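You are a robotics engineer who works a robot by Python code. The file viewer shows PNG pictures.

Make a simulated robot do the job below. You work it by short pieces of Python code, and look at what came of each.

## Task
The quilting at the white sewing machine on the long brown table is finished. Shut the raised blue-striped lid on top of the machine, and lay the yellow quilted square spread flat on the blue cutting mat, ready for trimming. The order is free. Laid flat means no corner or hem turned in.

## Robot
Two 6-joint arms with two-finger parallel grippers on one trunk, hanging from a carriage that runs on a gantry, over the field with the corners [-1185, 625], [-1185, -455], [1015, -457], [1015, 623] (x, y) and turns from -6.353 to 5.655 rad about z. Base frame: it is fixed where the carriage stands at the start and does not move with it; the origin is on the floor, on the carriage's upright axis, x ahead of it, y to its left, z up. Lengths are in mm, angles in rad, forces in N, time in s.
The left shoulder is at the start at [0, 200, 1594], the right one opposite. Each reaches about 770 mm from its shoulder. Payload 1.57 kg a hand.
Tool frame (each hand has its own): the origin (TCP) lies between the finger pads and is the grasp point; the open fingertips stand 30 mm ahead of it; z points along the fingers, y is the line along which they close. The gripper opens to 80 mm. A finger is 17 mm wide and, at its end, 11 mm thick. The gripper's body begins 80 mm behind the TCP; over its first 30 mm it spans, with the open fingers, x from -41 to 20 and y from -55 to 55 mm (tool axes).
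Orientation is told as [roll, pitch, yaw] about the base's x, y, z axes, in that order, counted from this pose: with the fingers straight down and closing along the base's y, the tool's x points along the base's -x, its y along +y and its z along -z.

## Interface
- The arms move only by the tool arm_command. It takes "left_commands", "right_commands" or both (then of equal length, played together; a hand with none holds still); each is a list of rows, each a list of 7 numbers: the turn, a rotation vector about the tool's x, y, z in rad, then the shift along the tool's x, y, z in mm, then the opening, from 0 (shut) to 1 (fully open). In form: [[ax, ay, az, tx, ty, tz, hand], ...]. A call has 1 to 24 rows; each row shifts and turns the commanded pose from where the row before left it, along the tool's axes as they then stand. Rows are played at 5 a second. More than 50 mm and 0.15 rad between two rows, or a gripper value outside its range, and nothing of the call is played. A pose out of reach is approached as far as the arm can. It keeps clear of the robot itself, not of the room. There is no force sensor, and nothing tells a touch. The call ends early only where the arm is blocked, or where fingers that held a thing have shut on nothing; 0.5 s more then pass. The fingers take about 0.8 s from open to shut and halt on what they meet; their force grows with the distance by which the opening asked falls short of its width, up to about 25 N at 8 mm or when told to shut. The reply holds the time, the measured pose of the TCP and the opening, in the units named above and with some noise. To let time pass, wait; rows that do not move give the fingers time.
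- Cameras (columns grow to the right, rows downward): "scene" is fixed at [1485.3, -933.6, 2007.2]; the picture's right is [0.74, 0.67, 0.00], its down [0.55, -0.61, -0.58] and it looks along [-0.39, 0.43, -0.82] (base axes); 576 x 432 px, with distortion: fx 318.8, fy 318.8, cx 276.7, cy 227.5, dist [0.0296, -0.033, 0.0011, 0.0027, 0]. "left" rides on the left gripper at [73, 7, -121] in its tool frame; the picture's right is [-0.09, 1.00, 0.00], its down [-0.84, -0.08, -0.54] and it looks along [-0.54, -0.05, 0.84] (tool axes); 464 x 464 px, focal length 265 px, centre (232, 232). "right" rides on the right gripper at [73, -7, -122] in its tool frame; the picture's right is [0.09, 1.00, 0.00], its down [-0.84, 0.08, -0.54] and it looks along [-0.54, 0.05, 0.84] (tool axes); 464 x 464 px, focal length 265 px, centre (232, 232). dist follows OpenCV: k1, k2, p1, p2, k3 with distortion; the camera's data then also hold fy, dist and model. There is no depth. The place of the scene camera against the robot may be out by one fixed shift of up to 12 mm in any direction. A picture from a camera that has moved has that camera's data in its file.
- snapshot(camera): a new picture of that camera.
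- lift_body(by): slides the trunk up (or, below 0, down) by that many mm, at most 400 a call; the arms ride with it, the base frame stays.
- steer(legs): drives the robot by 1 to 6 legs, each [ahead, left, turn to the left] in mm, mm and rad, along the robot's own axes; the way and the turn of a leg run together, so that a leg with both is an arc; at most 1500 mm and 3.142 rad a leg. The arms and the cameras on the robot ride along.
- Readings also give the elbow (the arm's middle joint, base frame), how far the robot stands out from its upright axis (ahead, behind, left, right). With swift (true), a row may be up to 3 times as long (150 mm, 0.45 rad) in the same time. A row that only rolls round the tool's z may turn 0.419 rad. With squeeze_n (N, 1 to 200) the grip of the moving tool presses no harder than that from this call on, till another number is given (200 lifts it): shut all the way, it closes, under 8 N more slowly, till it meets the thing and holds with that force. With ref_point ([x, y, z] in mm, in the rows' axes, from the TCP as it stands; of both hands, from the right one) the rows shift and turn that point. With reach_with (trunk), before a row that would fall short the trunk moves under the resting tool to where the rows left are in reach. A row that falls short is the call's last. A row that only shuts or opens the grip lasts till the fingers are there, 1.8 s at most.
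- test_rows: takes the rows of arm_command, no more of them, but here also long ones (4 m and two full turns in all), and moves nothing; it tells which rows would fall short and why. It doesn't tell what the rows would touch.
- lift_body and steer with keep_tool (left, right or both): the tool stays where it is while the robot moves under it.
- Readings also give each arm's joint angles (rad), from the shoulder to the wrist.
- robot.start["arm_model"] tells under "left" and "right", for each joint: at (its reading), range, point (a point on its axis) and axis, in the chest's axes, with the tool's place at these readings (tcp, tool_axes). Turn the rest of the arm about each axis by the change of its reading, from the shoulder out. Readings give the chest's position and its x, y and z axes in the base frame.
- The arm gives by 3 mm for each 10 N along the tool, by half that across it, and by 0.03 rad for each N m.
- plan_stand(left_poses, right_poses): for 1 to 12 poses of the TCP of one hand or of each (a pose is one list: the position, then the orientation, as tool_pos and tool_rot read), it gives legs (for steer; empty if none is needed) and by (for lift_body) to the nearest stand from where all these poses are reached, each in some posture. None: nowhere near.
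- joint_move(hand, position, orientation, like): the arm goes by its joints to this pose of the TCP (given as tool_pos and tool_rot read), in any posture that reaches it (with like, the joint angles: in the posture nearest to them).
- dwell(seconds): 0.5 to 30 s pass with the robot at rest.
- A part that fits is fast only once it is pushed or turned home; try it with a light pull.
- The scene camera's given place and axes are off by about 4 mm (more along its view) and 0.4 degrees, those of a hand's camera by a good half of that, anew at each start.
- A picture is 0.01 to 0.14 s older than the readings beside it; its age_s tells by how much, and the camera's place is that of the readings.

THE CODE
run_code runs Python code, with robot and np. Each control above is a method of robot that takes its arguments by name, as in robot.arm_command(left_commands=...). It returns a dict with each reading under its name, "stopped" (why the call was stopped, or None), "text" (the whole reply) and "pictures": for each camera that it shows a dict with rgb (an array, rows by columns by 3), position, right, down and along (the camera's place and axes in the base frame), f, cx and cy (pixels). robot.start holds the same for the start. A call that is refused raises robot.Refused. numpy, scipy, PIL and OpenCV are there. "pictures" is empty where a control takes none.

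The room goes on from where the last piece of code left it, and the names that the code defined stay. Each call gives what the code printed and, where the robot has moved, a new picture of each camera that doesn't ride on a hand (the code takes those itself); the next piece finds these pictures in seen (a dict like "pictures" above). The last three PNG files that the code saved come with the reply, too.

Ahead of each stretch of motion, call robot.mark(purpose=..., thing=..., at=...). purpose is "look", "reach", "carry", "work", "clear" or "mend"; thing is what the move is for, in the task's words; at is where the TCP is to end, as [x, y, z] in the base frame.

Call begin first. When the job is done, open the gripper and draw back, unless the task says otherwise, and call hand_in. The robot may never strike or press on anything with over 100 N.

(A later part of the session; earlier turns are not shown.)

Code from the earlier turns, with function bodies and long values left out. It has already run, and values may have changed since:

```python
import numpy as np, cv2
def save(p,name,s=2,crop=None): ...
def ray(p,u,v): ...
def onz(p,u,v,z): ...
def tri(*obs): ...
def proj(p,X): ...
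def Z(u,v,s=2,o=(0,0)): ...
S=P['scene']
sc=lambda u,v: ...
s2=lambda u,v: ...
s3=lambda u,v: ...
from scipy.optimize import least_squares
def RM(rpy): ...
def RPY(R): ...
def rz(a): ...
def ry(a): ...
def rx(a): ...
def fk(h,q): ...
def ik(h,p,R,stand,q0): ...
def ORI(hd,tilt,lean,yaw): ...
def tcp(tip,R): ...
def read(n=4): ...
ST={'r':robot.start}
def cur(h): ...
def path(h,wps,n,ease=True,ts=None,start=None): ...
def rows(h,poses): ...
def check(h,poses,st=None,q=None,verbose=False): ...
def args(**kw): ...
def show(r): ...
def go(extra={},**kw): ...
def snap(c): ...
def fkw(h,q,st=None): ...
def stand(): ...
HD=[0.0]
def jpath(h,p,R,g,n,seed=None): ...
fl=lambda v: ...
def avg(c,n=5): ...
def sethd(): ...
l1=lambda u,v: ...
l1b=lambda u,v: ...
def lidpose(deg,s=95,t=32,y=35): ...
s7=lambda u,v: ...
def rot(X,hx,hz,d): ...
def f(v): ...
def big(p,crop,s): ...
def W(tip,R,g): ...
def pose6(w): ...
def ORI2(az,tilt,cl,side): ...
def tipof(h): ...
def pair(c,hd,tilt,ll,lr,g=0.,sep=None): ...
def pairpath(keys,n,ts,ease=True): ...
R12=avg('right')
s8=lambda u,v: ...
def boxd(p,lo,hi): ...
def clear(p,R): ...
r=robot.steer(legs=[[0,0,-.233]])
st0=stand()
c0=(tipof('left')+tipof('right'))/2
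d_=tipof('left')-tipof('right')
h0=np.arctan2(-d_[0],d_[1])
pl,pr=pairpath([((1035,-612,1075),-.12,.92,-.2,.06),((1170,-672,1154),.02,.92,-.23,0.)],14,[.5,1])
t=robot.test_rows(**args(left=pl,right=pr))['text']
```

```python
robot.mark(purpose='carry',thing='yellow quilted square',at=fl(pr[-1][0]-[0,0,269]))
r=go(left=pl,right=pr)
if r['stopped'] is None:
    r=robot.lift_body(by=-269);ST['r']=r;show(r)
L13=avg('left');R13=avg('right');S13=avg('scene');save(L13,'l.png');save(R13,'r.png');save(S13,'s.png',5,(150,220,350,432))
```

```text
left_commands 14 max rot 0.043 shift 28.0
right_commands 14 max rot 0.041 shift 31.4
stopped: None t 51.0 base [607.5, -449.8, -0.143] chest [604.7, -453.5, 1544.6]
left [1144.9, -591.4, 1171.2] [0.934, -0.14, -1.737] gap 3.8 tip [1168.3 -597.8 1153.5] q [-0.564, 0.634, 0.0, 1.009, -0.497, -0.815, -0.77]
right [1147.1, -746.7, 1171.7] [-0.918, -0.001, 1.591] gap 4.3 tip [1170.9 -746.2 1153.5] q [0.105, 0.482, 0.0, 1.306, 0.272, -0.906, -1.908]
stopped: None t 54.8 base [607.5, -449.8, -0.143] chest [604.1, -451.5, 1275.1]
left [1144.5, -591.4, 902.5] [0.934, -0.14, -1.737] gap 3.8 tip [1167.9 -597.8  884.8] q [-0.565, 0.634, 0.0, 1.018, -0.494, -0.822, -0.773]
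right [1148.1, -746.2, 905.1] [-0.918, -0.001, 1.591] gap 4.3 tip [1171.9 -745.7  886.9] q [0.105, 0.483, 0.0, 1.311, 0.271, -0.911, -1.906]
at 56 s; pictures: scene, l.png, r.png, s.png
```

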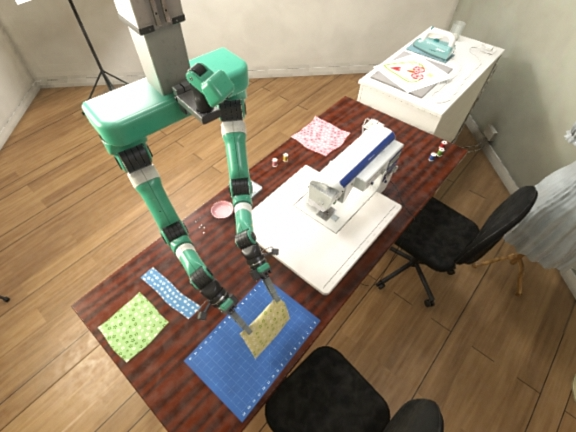

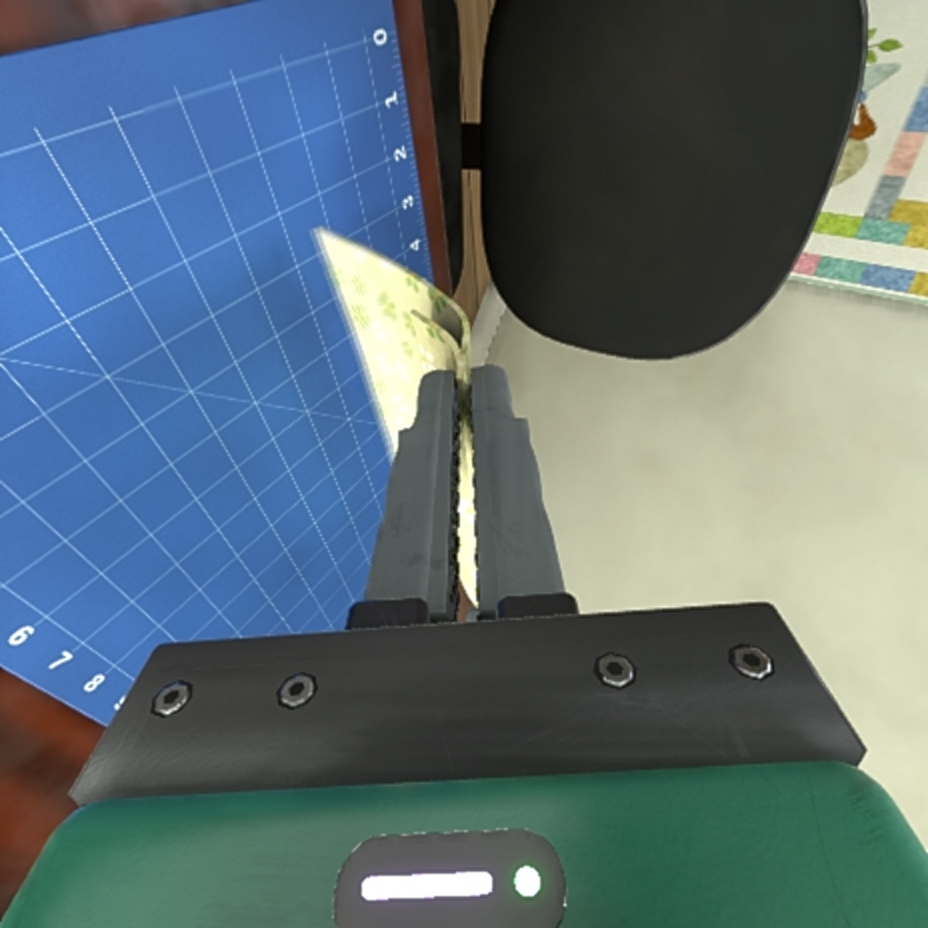

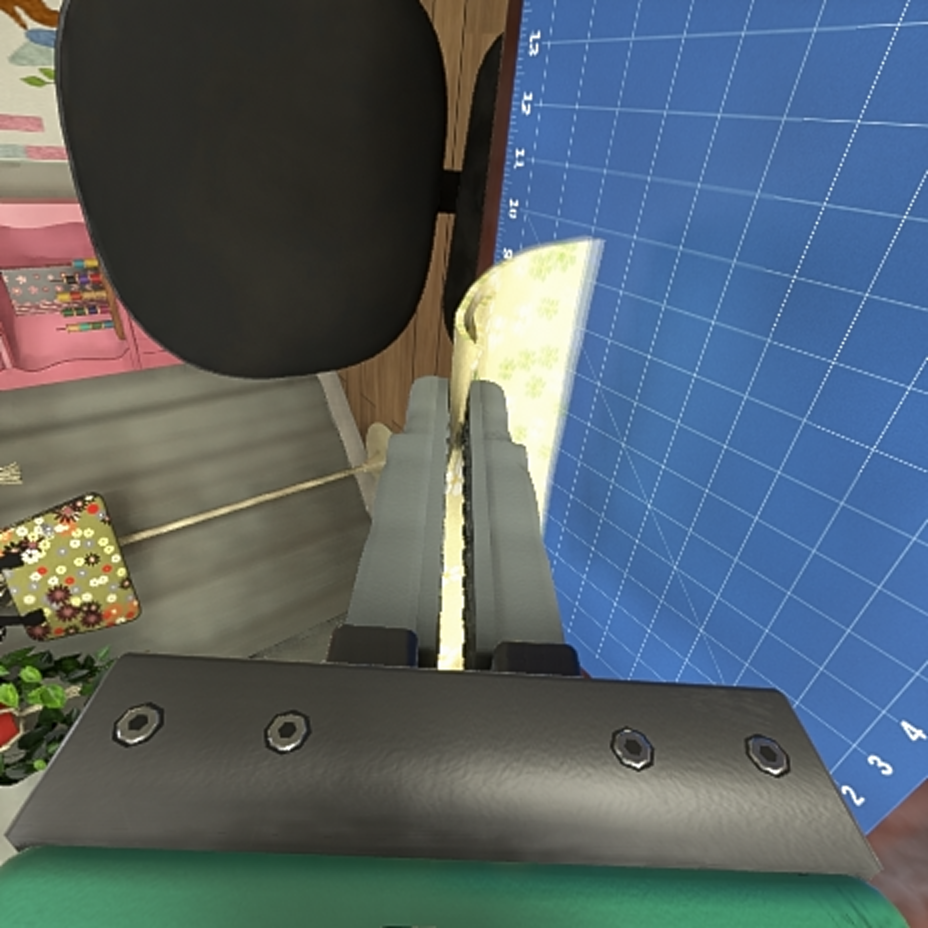

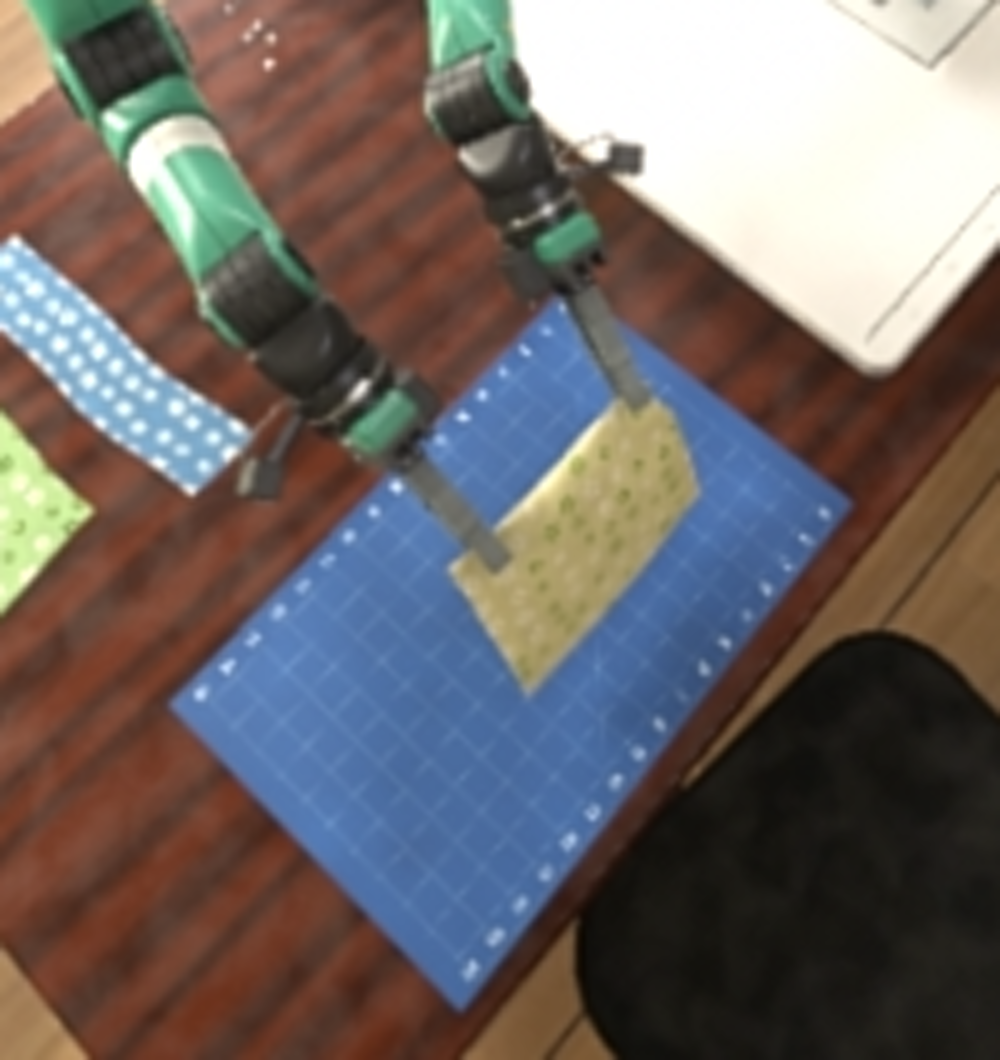

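```python
L13=avg('left');R13=avg('right');S13=avg('scene');save(L13,'l.png');save(R13,'r.png')
s5=lambda u,v:Z(u,v,5,(150,220))
def SC(p):
    p=dict(p);p['position']=p['position']-SH2;return p
def f(sh):
    return np.r_[proj(S13,tipof('left')+sh)-s5(640,405),proj(S13,tipof('right')+sh)-s5(501,565),proj(S13,np.array([1313.3,-502.7,750])+sh)-s5(853,503),proj(S,np.array([1011.9,-510.4,750])+sh)-Z(529,554),sh/15]
s=least_squares(f,[0,0,0]);SH2=s.x;print(SH2,s.fun.round(1))
print('bottom L',tri((L13,*Z(317,229)),(SC(S13),*s5(701,490))))
print('bottom R',tri((R13,*Z(596,238)),(SC(S13),*s5(530,697))))
MAT=np.array([onz(SC(S),*Z(*uv),750) for uv in [(529,554),(641,641),(485,844),(368,721)]]);print(MAT.round())
```

```text
[ 9.768  7.286 -0.685] [-0.3  0.6  0.  -0.9  0.1  0.8 -0.1 -0.5  0.7  0.5 -0. ]
bottom L (array([1217.4, -580.9,  768.9]), [1.3, 1.3])
bottom R (array([1226.2, -780.3,  771.1]), [1.4, 1.4])
[[1014. -512.  750.]
 [1311. -501.  750.]
 [1328. -952.  750.]
 [1027. -962.  750.]]
at 56 s; pictures: l.png, r.png
```

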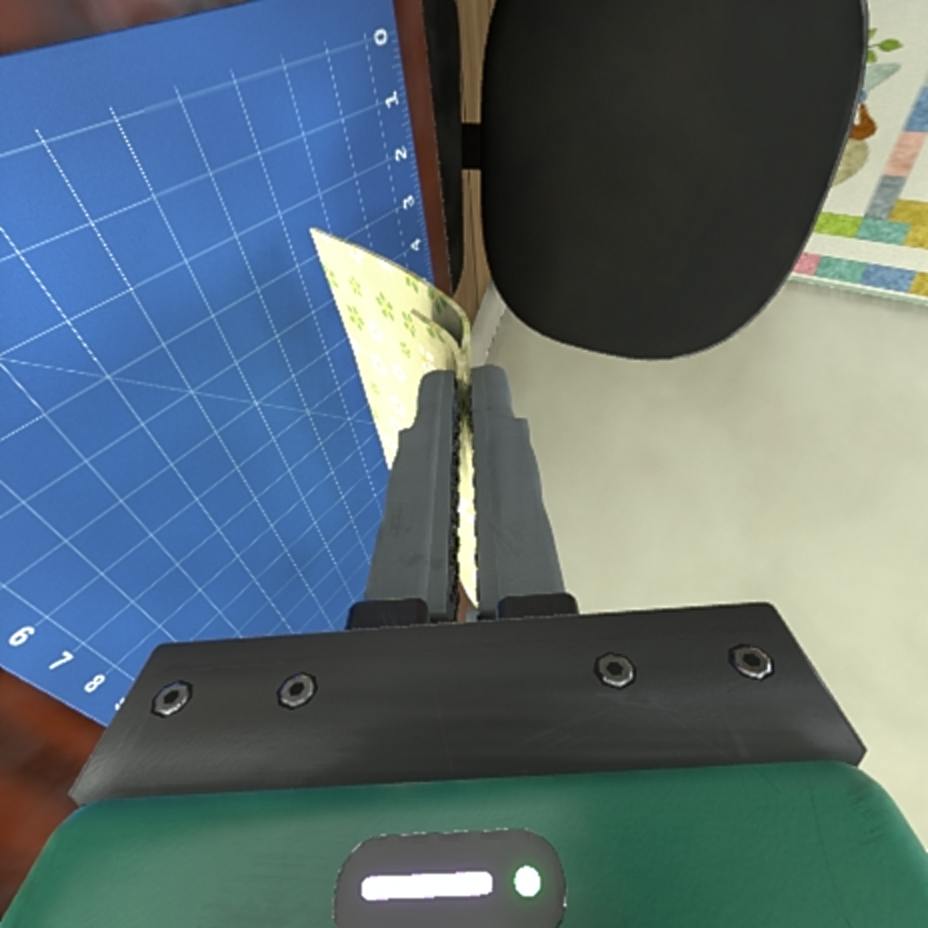

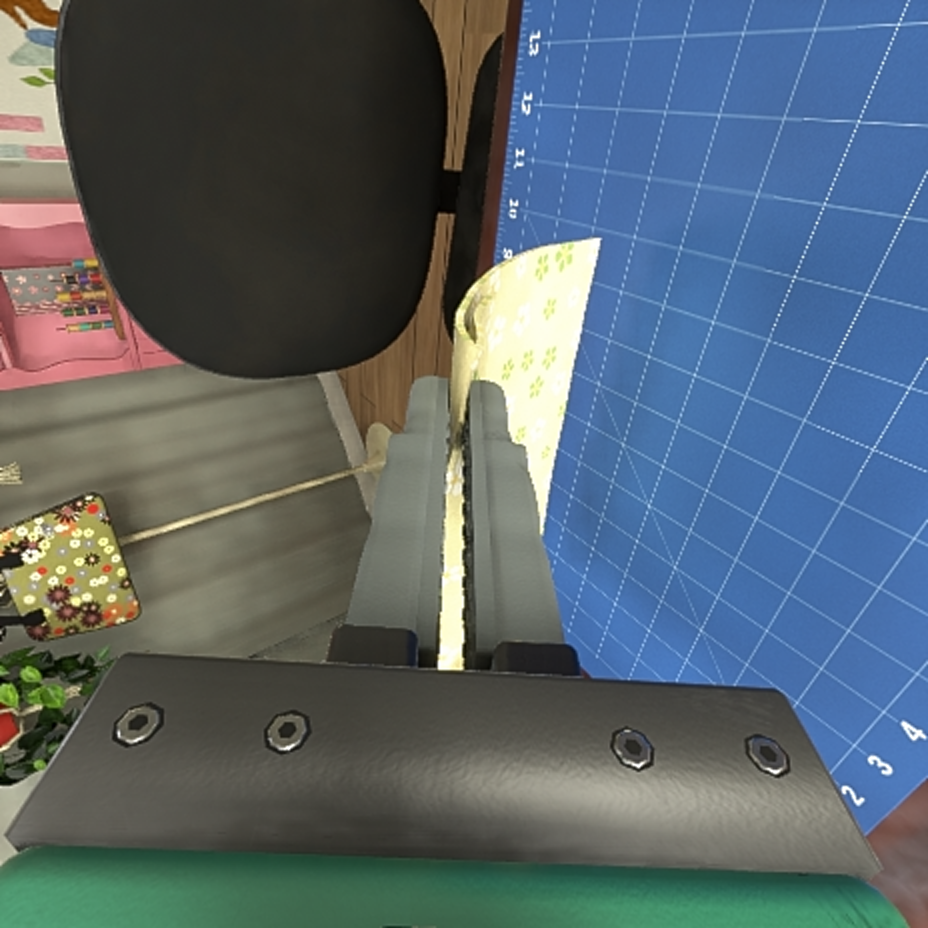

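```python
keys=[(1181,886,.92),(1196,884,.92),(1207,878,.92),(1210,870,.92)]
for a_,t in [(28,.9),(35,.87),(43,.83),(51,.79),(59,.75),(66,.71),(72,.68),(76,.66)]:
    keys.append((1258-130*np.sin(np.radians(a_)),752+130*np.cos(np.radians(a_)),t))
ws=[pair((x,-670,z),.02,t,-.23,0.) for x,z,t in keys];pl=[w[0] for w in ws];pr=[w[1] for w in ws]
print(np.array(keys).round(1))
check('left',pl,verbose=True);check('right',pr);print(min(clear(w[0],w[1]) for w in pl+pr))
t=robot.test_rows(**args(left=pl,right=pr))['text'];print(t)
```

```text
[[1181.   886.     0.9]
 [1196.   884.     0.9]
 [1207.   878.     0.9]
 [1210.   870.     0.9]
 [1197.   866.8    0.9]
 [1183.4  858.5    0.9]
 [1169.3  847.1    0.8]
 [1157.   833.8    0.8]
 [1146.6  819.     0.8]
 [1139.2  804.9    0.7]
 [1134.4  792.2    0.7]
 [1131.9  783.4    0.7]]
    [1156. -590.  904.] [-0.55  0.67  0.    0.94 -0.49 -0.78 -0.78] 0.0
    [1171. -590.  902.] [-0.53  0.74  0.    0.8  -0.51 -0.71 -0.75] 0.0
    [1182. -590.  896.] [-0.51  0.81  0.    0.64 -0.56 -0.62 -0.69] 0.0
    [1185. -590.  888.] [-0.51  0.86  0.    0.49 -0.63 -0.54 -0.61] 0.0
    [1172. -590.  885.] [-0.52  0.78  0.    0.66 -0.54 -0.64 -0.69] 0.0
    [1159. -590.  877.] [-0.53  0.74  0.    0.74 -0.5  -0.69 -0.73] 0.0
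    [1146. -590.  867.] [-0.54  0.7   0.    0.79 -0.45 -0.73 -0.75] 0.0
    [1135. -590.  854.] [-0.55  0.69  0.    0.8  -0.42 -0.76 -0.75] 0.0
    [1125. -590.  840.] [-0.55  0.68  0.    0.77 -0.4  -0.76 -0.75] 0.0
    [1119. -590.  827.] [-0.55  0.7   0.    0.71 -0.37 -0.74 -0.75] 0.0
    [1114. -590.  815.] [-0.55  0.72  0.    0.63 -0.36 -0.7  -0.73] 0.0
    [1112. -590.  807.] [-0.55  0.75  0.    0.54 -0.37 -0.66 -0.72] 0.0
left ik err [0.0, 0.0, 0.0, 0.0, 0.0, 0.0, 0.0, 0.0, 0.0, 0.0, 0.0, 0.0] q end [-0.55  0.75  0.    0.54 -0.37 -0.66 -0.72]
right ik err [0.0, 0.0, 0.0, 0.0, 0.0, 0.0, 0.0, 0.0, 0.0, 0.0, 0.0, 0.0] q end [ 0.09  0.52  0.    1.    0.2  -0.89 -1.91]
41.268194413849784
left_commands 12 max rot 0.040 shift 17.0
right_commands 12 max rot 0.040 shift 17.0
every row is in reach
at 56 s; pictures: scene
```

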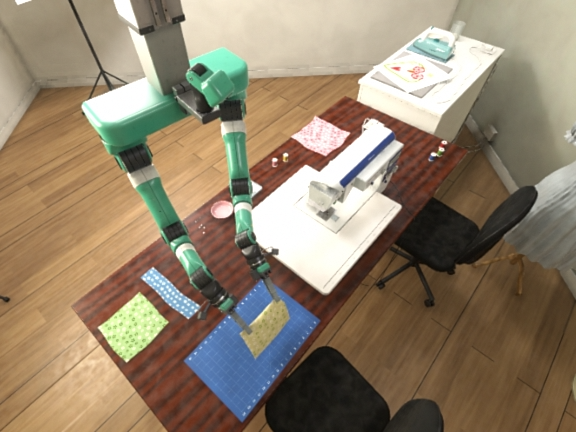

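```python
keys[2]=(1205,877,.92);keys[3]=(1207,867,.92);keys[4]=(1197,863,.9);keys[5]=(1184,856,.87)
ws=[pair((x,-670,z),.02,t,-.23,0.) for x,z,t in keys];pl=[w[0] for w in ws];pr=[w[1] for w in ws]
robot.mark(purpose='carry',thing='yellow quilted square',at=fl(pr[-1][0]))
r=go(left=pl,right=pr)
L14=avg('left');R14=avg('right');S14=avg('scene');save(L14,'l.png');save(R14,'r.png');save(S14,'s.png',5,(150,220,350,432))
```

```text
left_commands 12 max rot 0.040 shift 17.0
right_commands 12 max rot 0.040 shift 17.0
stopped: None t 59.1 base [607.5, -449.8, -0.143] chest [604.1, -451.5, 1275.2]
left [1111.6, -589.1, 805.7] [0.675, -0.178, -1.696] gap 3.8 tip [1129.7 -595.6  782.6] q [-0.552, 0.742, 0.0, 0.555, -0.368, -0.668, -0.717]
right [1115.6, -745.1, 805.9] [-0.662, 0.001, 1.593] gap 4.4 tip [1134.  -744.7  782.2] q [0.096, 0.524, 0.0, 0.991, 0.208, -0.883, -1.915]
at 59 s; pictures: scene, l.png, r.png, s.png
```

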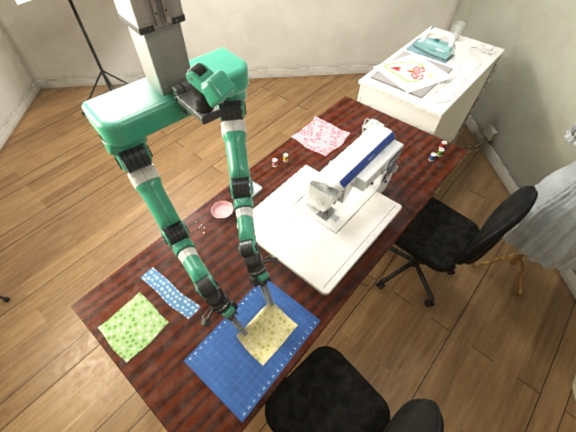

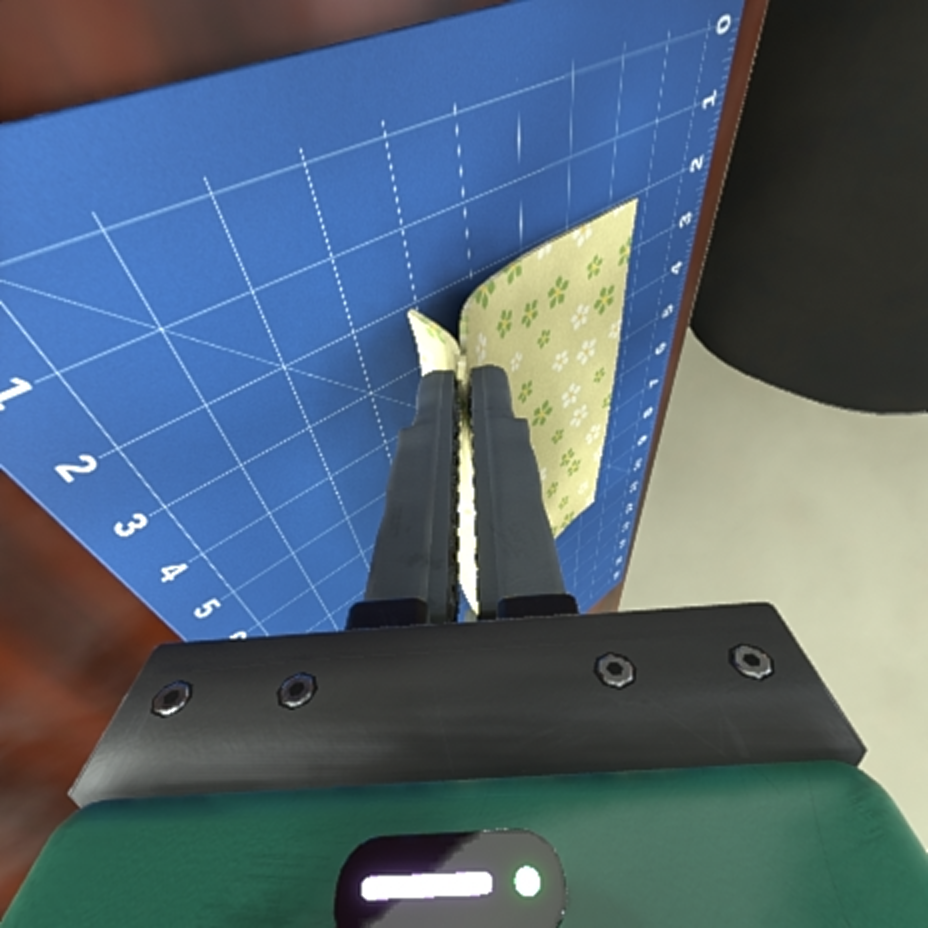

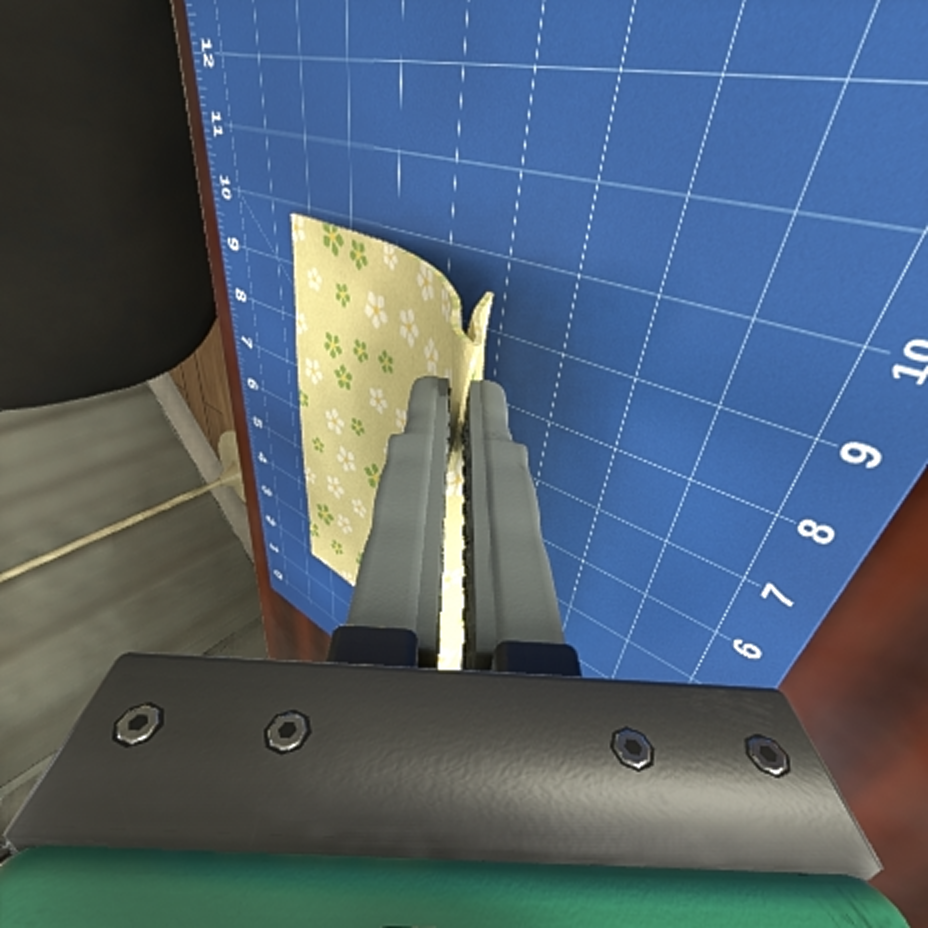

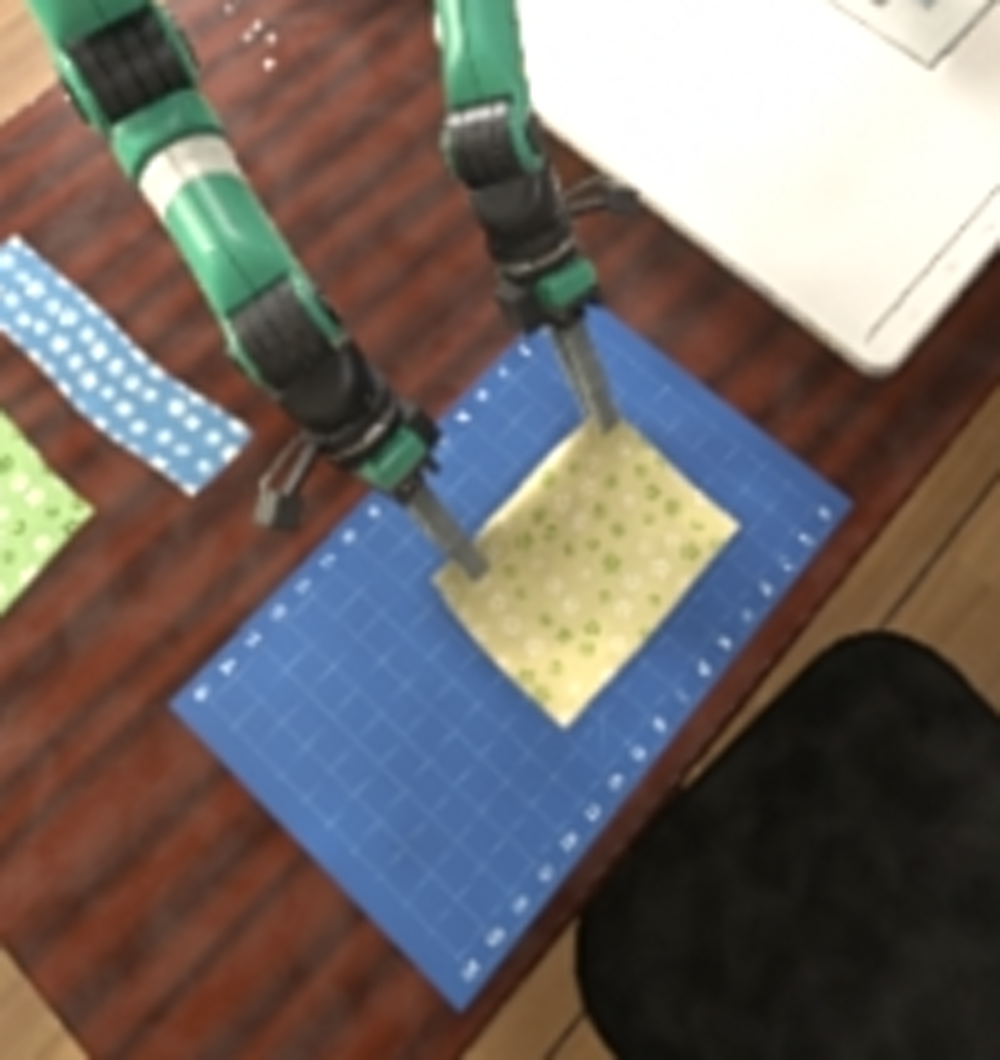

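```python
print('far',tri((L14,*Z(638,198)),(R14,*Z(311,553))),tri((L14,*Z(594,501)),(R14,*Z(292,213))))
ws=[pair((x,-670,z),.02,.66,-.23,0.,g) for x,z,g in [(1131,784,.2),(1129,785,.4),(1126,786,.6),(1123,787,.75)]];pl=[w[0] for w in ws];pr=[w[1] for w in ws]
check('left',pl);check('right',pr)
robot.mark(purpose='clear',thing='yellow quilted square',at=fl(pr[-1][0]))
r=go(left=pl,right=pr)
L15=avg('left');R15=avg('right');S15=avg('scene');save(L15,'l.png');save(R15,'r.png');save(S15,'s.png',5,(150,220,350,432))
```

```text
far (array([1255.2, -575.6,  750.6]), [3.5, 3.5]) (array([1257.5, -773.6,  748.2]), [2.5, 2.5])
left ik err [0.0, 0.0, 0.0, 0.0] q end [-0.56  0.68  0.    0.7  -0.34 -0.75 -0.75]
right ik err [0.0, 0.0, 0.0, 0.0] q end [ 0.1   0.48  0.    1.09  0.2  -0.94 -1.9 ]
left_commands 4 max rot 0.004 shift 3.2
right_commands 4 max rot 0.003 shift 3.2
stopped: None t 60.3 base [607.5, -449.8, -0.143] chest [604.0, -451.5, 1275.2]
left [1103.7, -589.7, 809.1] [0.669, -0.183, -1.688] gap 60.7 tip [1121.7 -596.1  786. ] q [-0.56, 0.684, 0.0, 0.695, -0.333, -0.75, -0.749]
right [1105.9, -744.2, 810.1] [-0.662, 0.003, 1.591] gap 60.0 tip [1124.3 -743.9  786.4] q [0.098, 0.48, 0.0, 1.089, 0.197, -0.934, -1.901]
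at 60 s; pictures: scene, l.png, r.png, s.png
```

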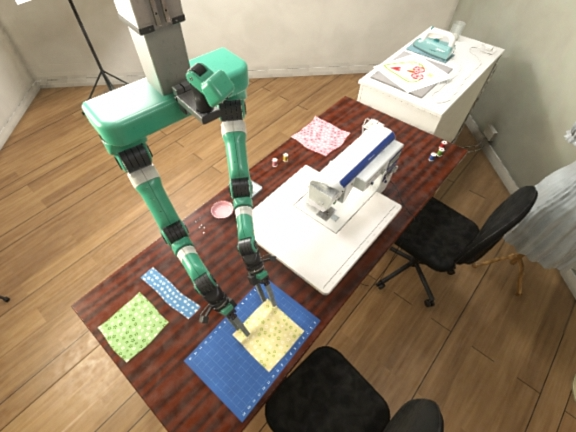

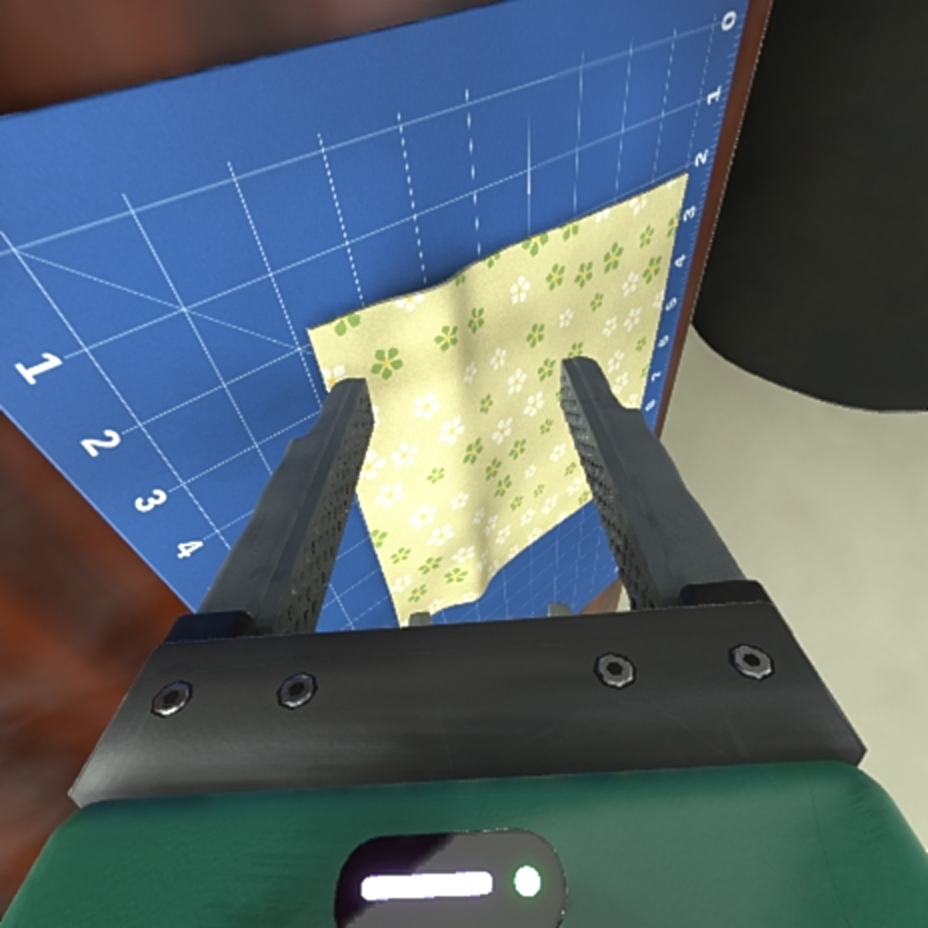

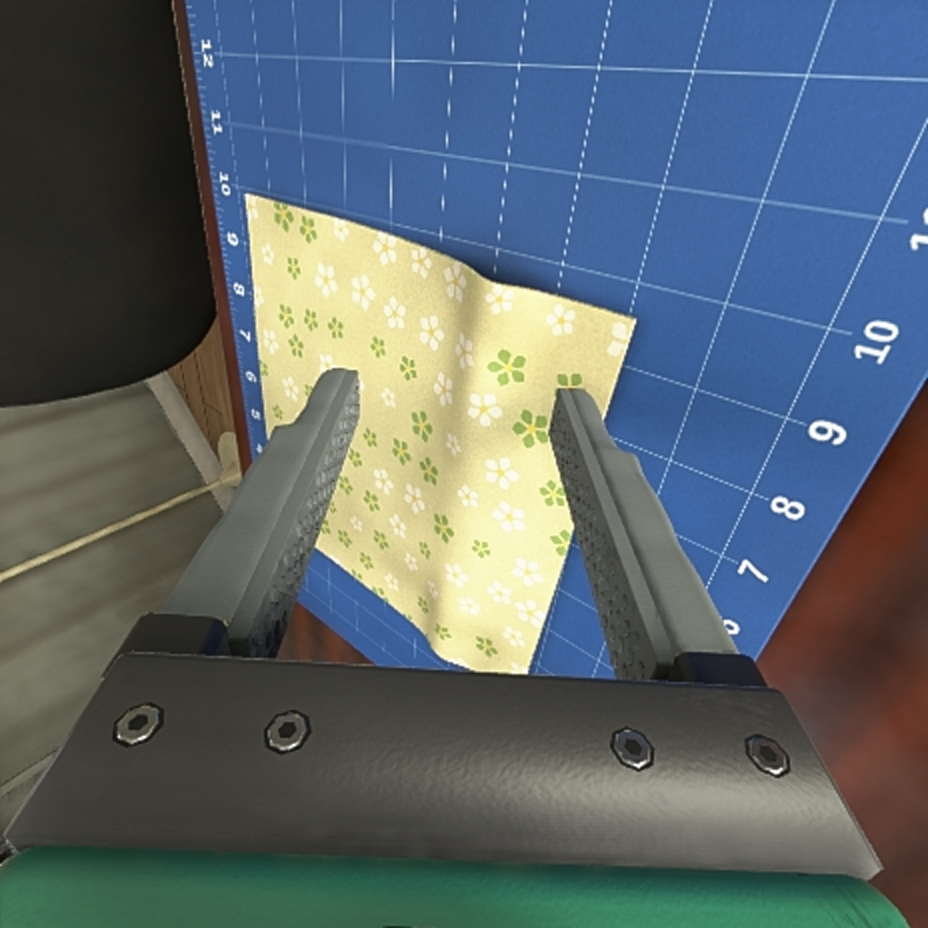

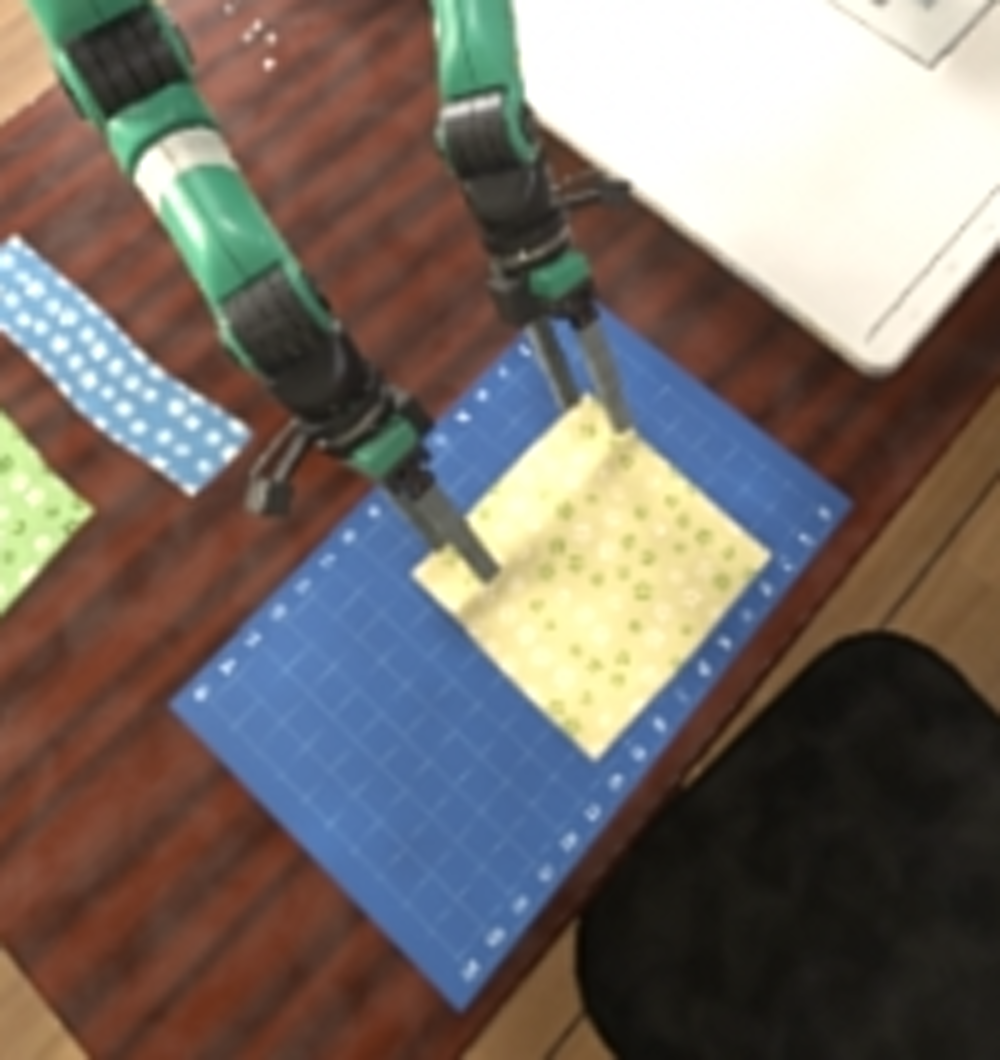

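```python
L15=avg('left');R15=avg('right');S15=avg('scene')
save(L15,'l.png',6,(130,110,290,320));save(R15,'r.png',6,(190,115,340,345))
for n,a,b in [('f near L',(387,362),(487,646)),('ridge L',(446,338),(443,632)),('ridge L2',(476,320),(423,604)),('mid',(436,475),(481,549)),('midridge',(472,451),(443,527)),('near R',(401,554),(531,428)),('near R2',(430,565),(507,367)),('far L',(688,174),(0,0))]:
    print(n,tri((L15,*Z(*a)),(R15,*Z(*b))))
print('x',tri((L15,*Z(430,565)),(R15,*Z(531,428))),tri((L15,*Z(456,575)),(R15,*Z(507,367))),tri((L15,*Z(401,554)),(R15,*Z(553,494))))
print('cornerL',tri((L15,*Z(307,329)),(SC(S15),*s5(588,395))),onz(L15,*Z(307,329),751))
print('cornerR',tri((R15,*Z(636,318)),(SC(S15),*s5(412,572))),onz(R15,*Z(636,318),751))
print('far',onz(L15,*Z(688,174),751),onz(R15,*Z(246,194),751))
for h in ('left','right'):
    p,R=cur(h);s_=-1 if R[2,1]>0 else 1
    print(h,[(p+R@[0,s_*y,30]).round(1) for y in (30,41)])
print('mat',tri((L15,*Z(188,548)),(R13,*Z(911,731))),tri((L15,*Z(151,500)),(R12,*Z(559,177))),tri((R15,*Z(756,574)),(L13,*Z(61,660))),tri((R15,*Z(788,507)),(L13,*Z(93,683))))
```

```text
f near L (array([1117. , -595.6,  751.9]), [1.4, 1.4])
ridge L (array([1139.4, -593.3,  758.2]), [2.3, 2.3])
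ridge L2 (array([1157.7, -596.1,  753. ]), [2.6, 2.6])
mid (array([1127.4, -657.4,  755.5]), [1.7, 1.7])
midridge (array([1148.7, -657.2,  755.3]), [2.4, 2.4])
near R (array([1115. , -717.5,  741.1]), [8.2, 8.2])
near R2 (array([1128.8, -739.5,  743.5]), [8.2, 8.2])
far L (array([1641. , -774.9,  626.8]), [115.3, 115.3])
x (array([1117.7, -722. ,  750.8]), [1.5, 1.5]) (array([1131.1, -742.7,  752.9]), [1.5, 1.5]) (array([1103.4, -698.7,  750.7]), [0.9, 0.9])
cornerL (array([1092.3, -575.2,  747.7]), [1.2, 1.2]) [1092.181 -572.578  751.   ]
cornerR (array([1090.9, -774.5,  755.3]), [1.3, 1.3]) [1092.048 -771.95   751.   ]
far [1279.882 -575.833  751.   ] [1291.065 -775.04   751.   ]
left [array([1097.9, -596.7,  767.7]), array([1089.2, -597. ,  761. ])]
right [array([1100.7, -744.4,  768. ]), array([1092. , -744.6,  761.2])]
mat (array([1030.1, -630.2,  748.1]), [1.2, 1.2]) (array([1031.3, -606.2,  747.6]), [0.4, 0.4]) (array([1033.1, -706.2,  750. ]), [1.7, 1.7]) (array([1033.7, -731.9,  749. ]), [1.0, 1.0])
at 60 s; pictures: l.png, r.png
```

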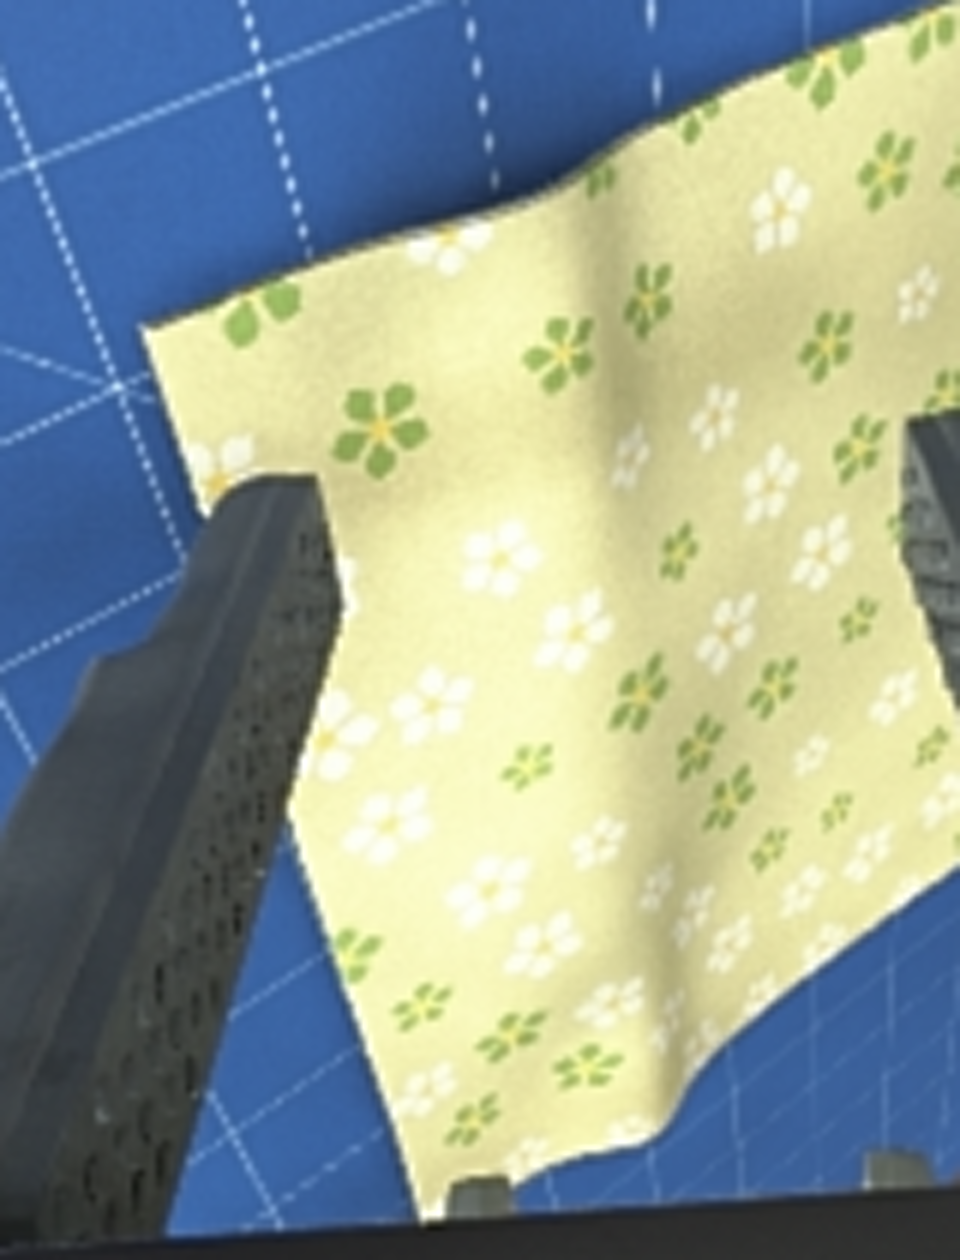

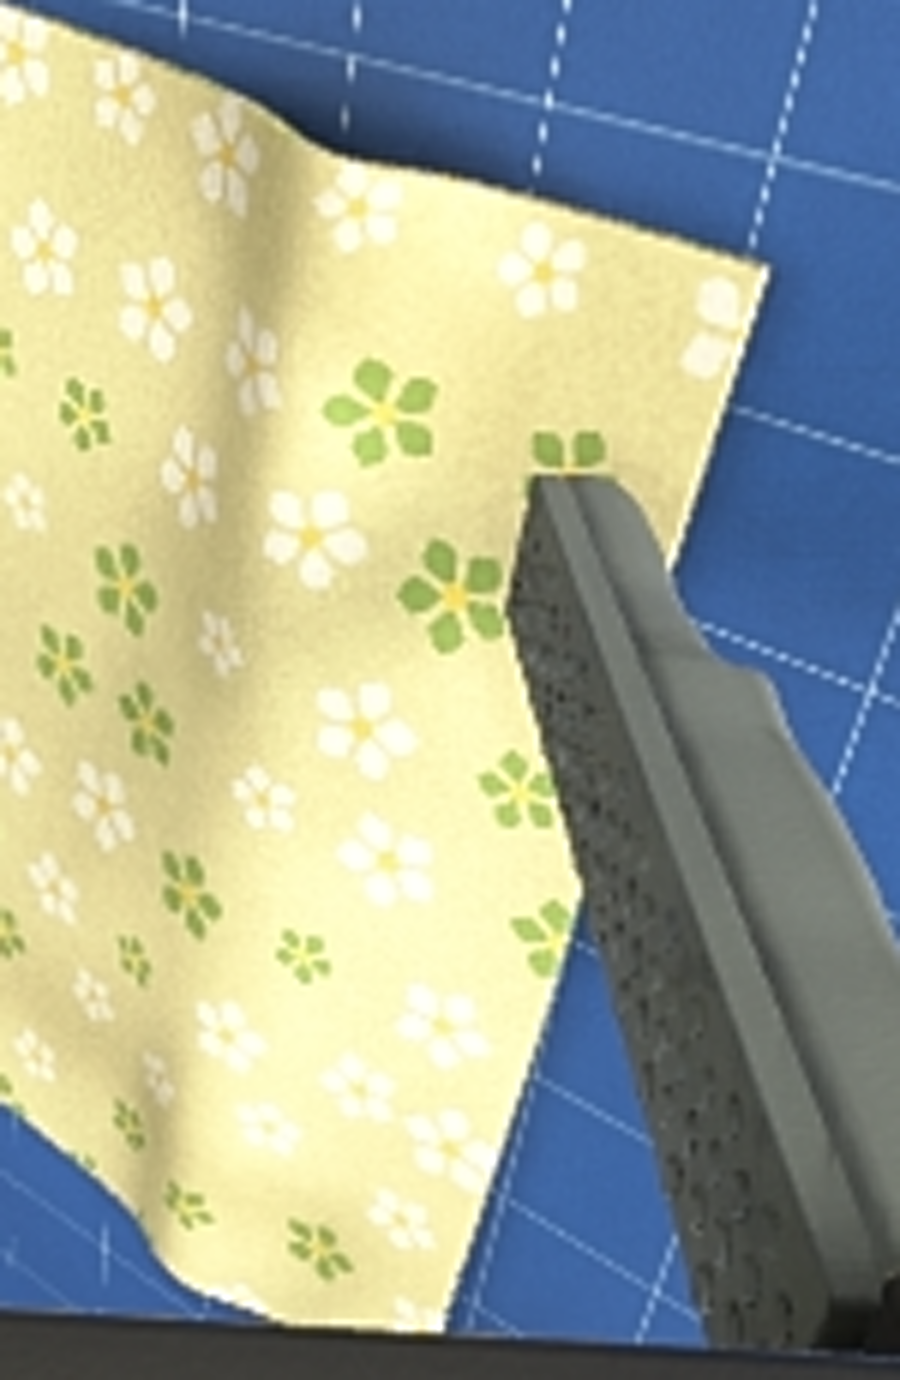

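```python
def corner(h,x,y,z,t,l,g=.75):
    R=ORI(.02,t,l,-np.pi/2 if h=='left' else np.pi/2);s_=-1 if R[2,1]>0 else 1
    return (np.array([x,y,z])-R@[0,s_*(g*40+11),30],R,g)
ks=[(1097,760,.68),(1104,756,.70),(1106,752,.70),(1106,749.5,.70)]
ks2=[(1101,749.5,.70),(1094,749.5,.70),(1087,749.5,.70),(1084,749.5,.70)]
pl=[corner('left',x,-597,z+1,t,-.24) for x,z,t in ks+ks2];pr=[corner('right',x,-745,z,t,0) for x,z,t in ks+ks2]
check('left',pl,verbose=True);check('right',pr,verbose=True);print(min(clear(w[0],w[1]) for w in pl+pr))
t=robot.test_rows(**args(left=pl,right=pr))['text'];print(t)
```

```text
[1110. -590.  809.] [-0.55  0.71  0.    0.63 -0.36 -0.69 -0.73] 0.0
    [1116. -590.  806.] [-0.55  0.75  0.    0.51 -0.42 -0.6  -0.67] 0.0
    [1118. -590.  802.] [-0.55  0.81  0.    0.36 -0.48 -0.52 -0.61] 0.0
    [1118. -590.  799.] [-0.55  0.86  0.    0.25 -0.54 -0.46 -0.54] 0.6
    [1113. -590.  799.] [-0.55  0.94  0.    0.06 -0.69 -0.37 -0.37] 0.0
    [1106. -590.  799.] [-0.57  0.94  0.    0.03 -0.74 -0.37 -0.31] 3.6
    [1099. -590.  799.] [-0.58  0.94  0.    0.03 -0.76 -0.38 -0.29] 7.8
    [1096. -590.  799.] [-0.58  0.93  0.    0.03 -0.77 -0.38 -0.27] 9.5
left ik err [0.0, 0.0, 0.0, 0.6, 0.0, 3.6, 7.8, 9.5] q end [-0.58  0.93  0.    0.03 -0.77 -0.38 -0.27]
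    [1110. -745.  809.] [ 0.1   0.49  0.    1.06  0.21 -0.89 -1.91] 0.0
    [1116. -745.  805.] [ 0.1   0.5   0.    1.    0.23 -0.84 -1.93] 0.0
    [1118. -745.  801.] [ 0.1   0.52  0.    0.96  0.23 -0.81 -1.94] 0.0
    [1118. -745.  799.] [ 0.1   0.52  0.    0.94  0.24 -0.8  -1.94] 0.0
    [1113. -745.  799.] [ 0.1   0.5   0.    0.98  0.23 -0.81 -1.94] 0.0
    [1106. -745.  799.] [ 0.1   0.47  0.    1.04  0.23 -0.84 -1.94] 0.0
    [1099. -745.  799.] [ 0.11  0.44  0.    1.09  0.23 -0.86 -1.94] 0.0
    [1096. -745.  799.] [ 0.11  0.42  0.    1.11  0.23 -0.87 -1.94] 0.0
right ik err [0.0, 0.0, 0.0, 0.0, 0.0, 0.0, 0.0, 0.0] q end [ 0.11  0.42  0.    1.11  0.23 -0.87 -1.94]
33.581506009284595
left_commands 8 max rot 0.027 shift 7.1
right_commands 8 max rot 0.020 shift 7.1
every row is in reach
at 60 s; pictures: scene
```

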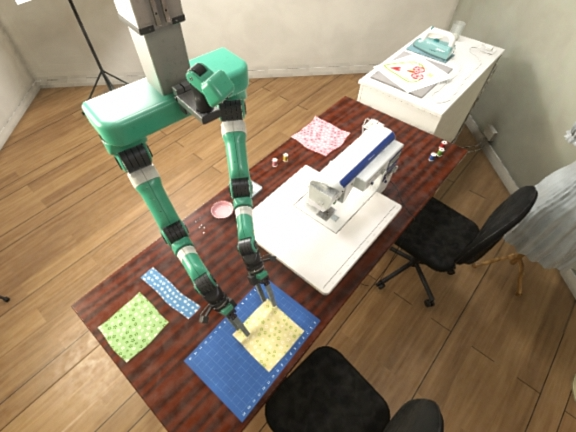

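```python
for x,y,t,l,g in [(1101,-590,.7,-.24,.75),(1101,-590,.8,-.24,.75),(1101,-590,.8,-.28,.75),(1101,-590,.8,-.24,.6),(1101,-592,.76,-.24,.6),(1103,-594,.74,-.24,.5)]:
    w=corner('left',x,y,750.5,t,l,g);q,er=ik('left',w[0],w[1],stand(),[-.5,.6,0,.9,-.3,-.7,-.7]);print(x,y,t,l,g,q.round(2),round(er,1),round(clear(w[0],w[1])))
```

```text
1101 -590 0.7 -0.24 0.75 [-0.54  0.71  0.    0.56 -0.41 -0.61 -0.69] 0.0 28
1101 -590 0.8 -0.24 0.75 [-0.57  0.63  0.    0.65 -0.57 -0.58 -0.56] 0.0 25
1101 -590 0.8 -0.28 0.75 [-0.55  0.6   0.    0.7  -0.49 -0.55 -0.65] 0.0 19
1101 -590 0.8 -0.24 0.6 [-0.58  0.63  0.    0.65 -0.59 -0.57 -0.54] 0.0 22
1101 -592 0.76 -0.24 0.6 [-0.57  0.66  0.    0.6  -0.52 -0.58 -0.59] 0.0 25
1103 -594 0.74 -0.24 0.5 [-0.57  0.69  0.    0.54 -0.52 -0.56 -0.58] 0.0 26
at 60 s; pictures: none, as the robot has not moved
```

```python
ks=[(1096,759,.68),(1101,755,.71),(1102,751.5,.72),(1102,749.5,.72)]
pl=[corner('left',x,y,z+1,t,-.24) for (x,z,t),y in zip(ks,(-595,-593,-592,-592))];pr=[corner('right',x+3,-745,z,t,0) for x,z,t in ks]
check('left',pl);check('right',pr)
robot.mark(purpose='work',thing='yellow quilted square',at=fl(pr[-1][0]))
r=go(left=pl,right=pr);print('aim',pl[-1][0],RPY(pl[-1][1]),pr[-1][0],RPY(pr[-1][1]))
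L16=avg('left');R16=avg('right');save(L16,'l.png',6,(130,110,290,320));save(R16,'r.png',6,(190,115,340,345))
print('cam aim',pl[-1][0]+pl[-1][1]@[72.5,7.3,-121.3],L16['position'],pr[-1][0]+pr[-1][1]@[72.6,-7.5,-121.6],R16['position'])
```

```text
left ik err [0.0, 0.0, 0.0, 0.0] q end [-0.55  0.71  0.    0.54 -0.45 -0.58 -0.65]
right ik err [0.0, 0.0, 0.0, 0.0] q end [ 0.1   0.5   0.    0.97  0.25 -0.78 -1.95]
left_commands 4 max rot 0.030 shift 6.1
right_commands 4 max rot 0.030 shift 6.5
stopped: None t 61.5 base [607.5, -449.8, -0.143] chest [604.2, -451.5, 1275.2]
left [1113.6, -585.1, 801.5] [0.734, -0.178, -1.711] gap 60.5 tip [1132.9 -591.8  779.6] q [-0.55, 0.705, 0.0, 0.571, -0.438, -0.602, -0.672]
right [1115.6, -745.1, 800.6] [-0.717, 0.002, 1.592] gap 59.9 tip [1135.3 -744.7  778. ] q [0.101, 0.499, 0.0, 0.979, 0.246, -0.794, -1.95]
aim [1113.465 -584.638  799.442] [ 0.734 -0.18  -1.711] [1116.04  -744.779  799.089] [-0.72   0.     1.591]
cam aim [1050.653 -486.619  879.88 ] [1050.7 -486.   879.9] [1042.964 -818.855  895.454] [1044.3 -819.   896.1]
at 62 s; pictures: scene, l.png, r.png
```

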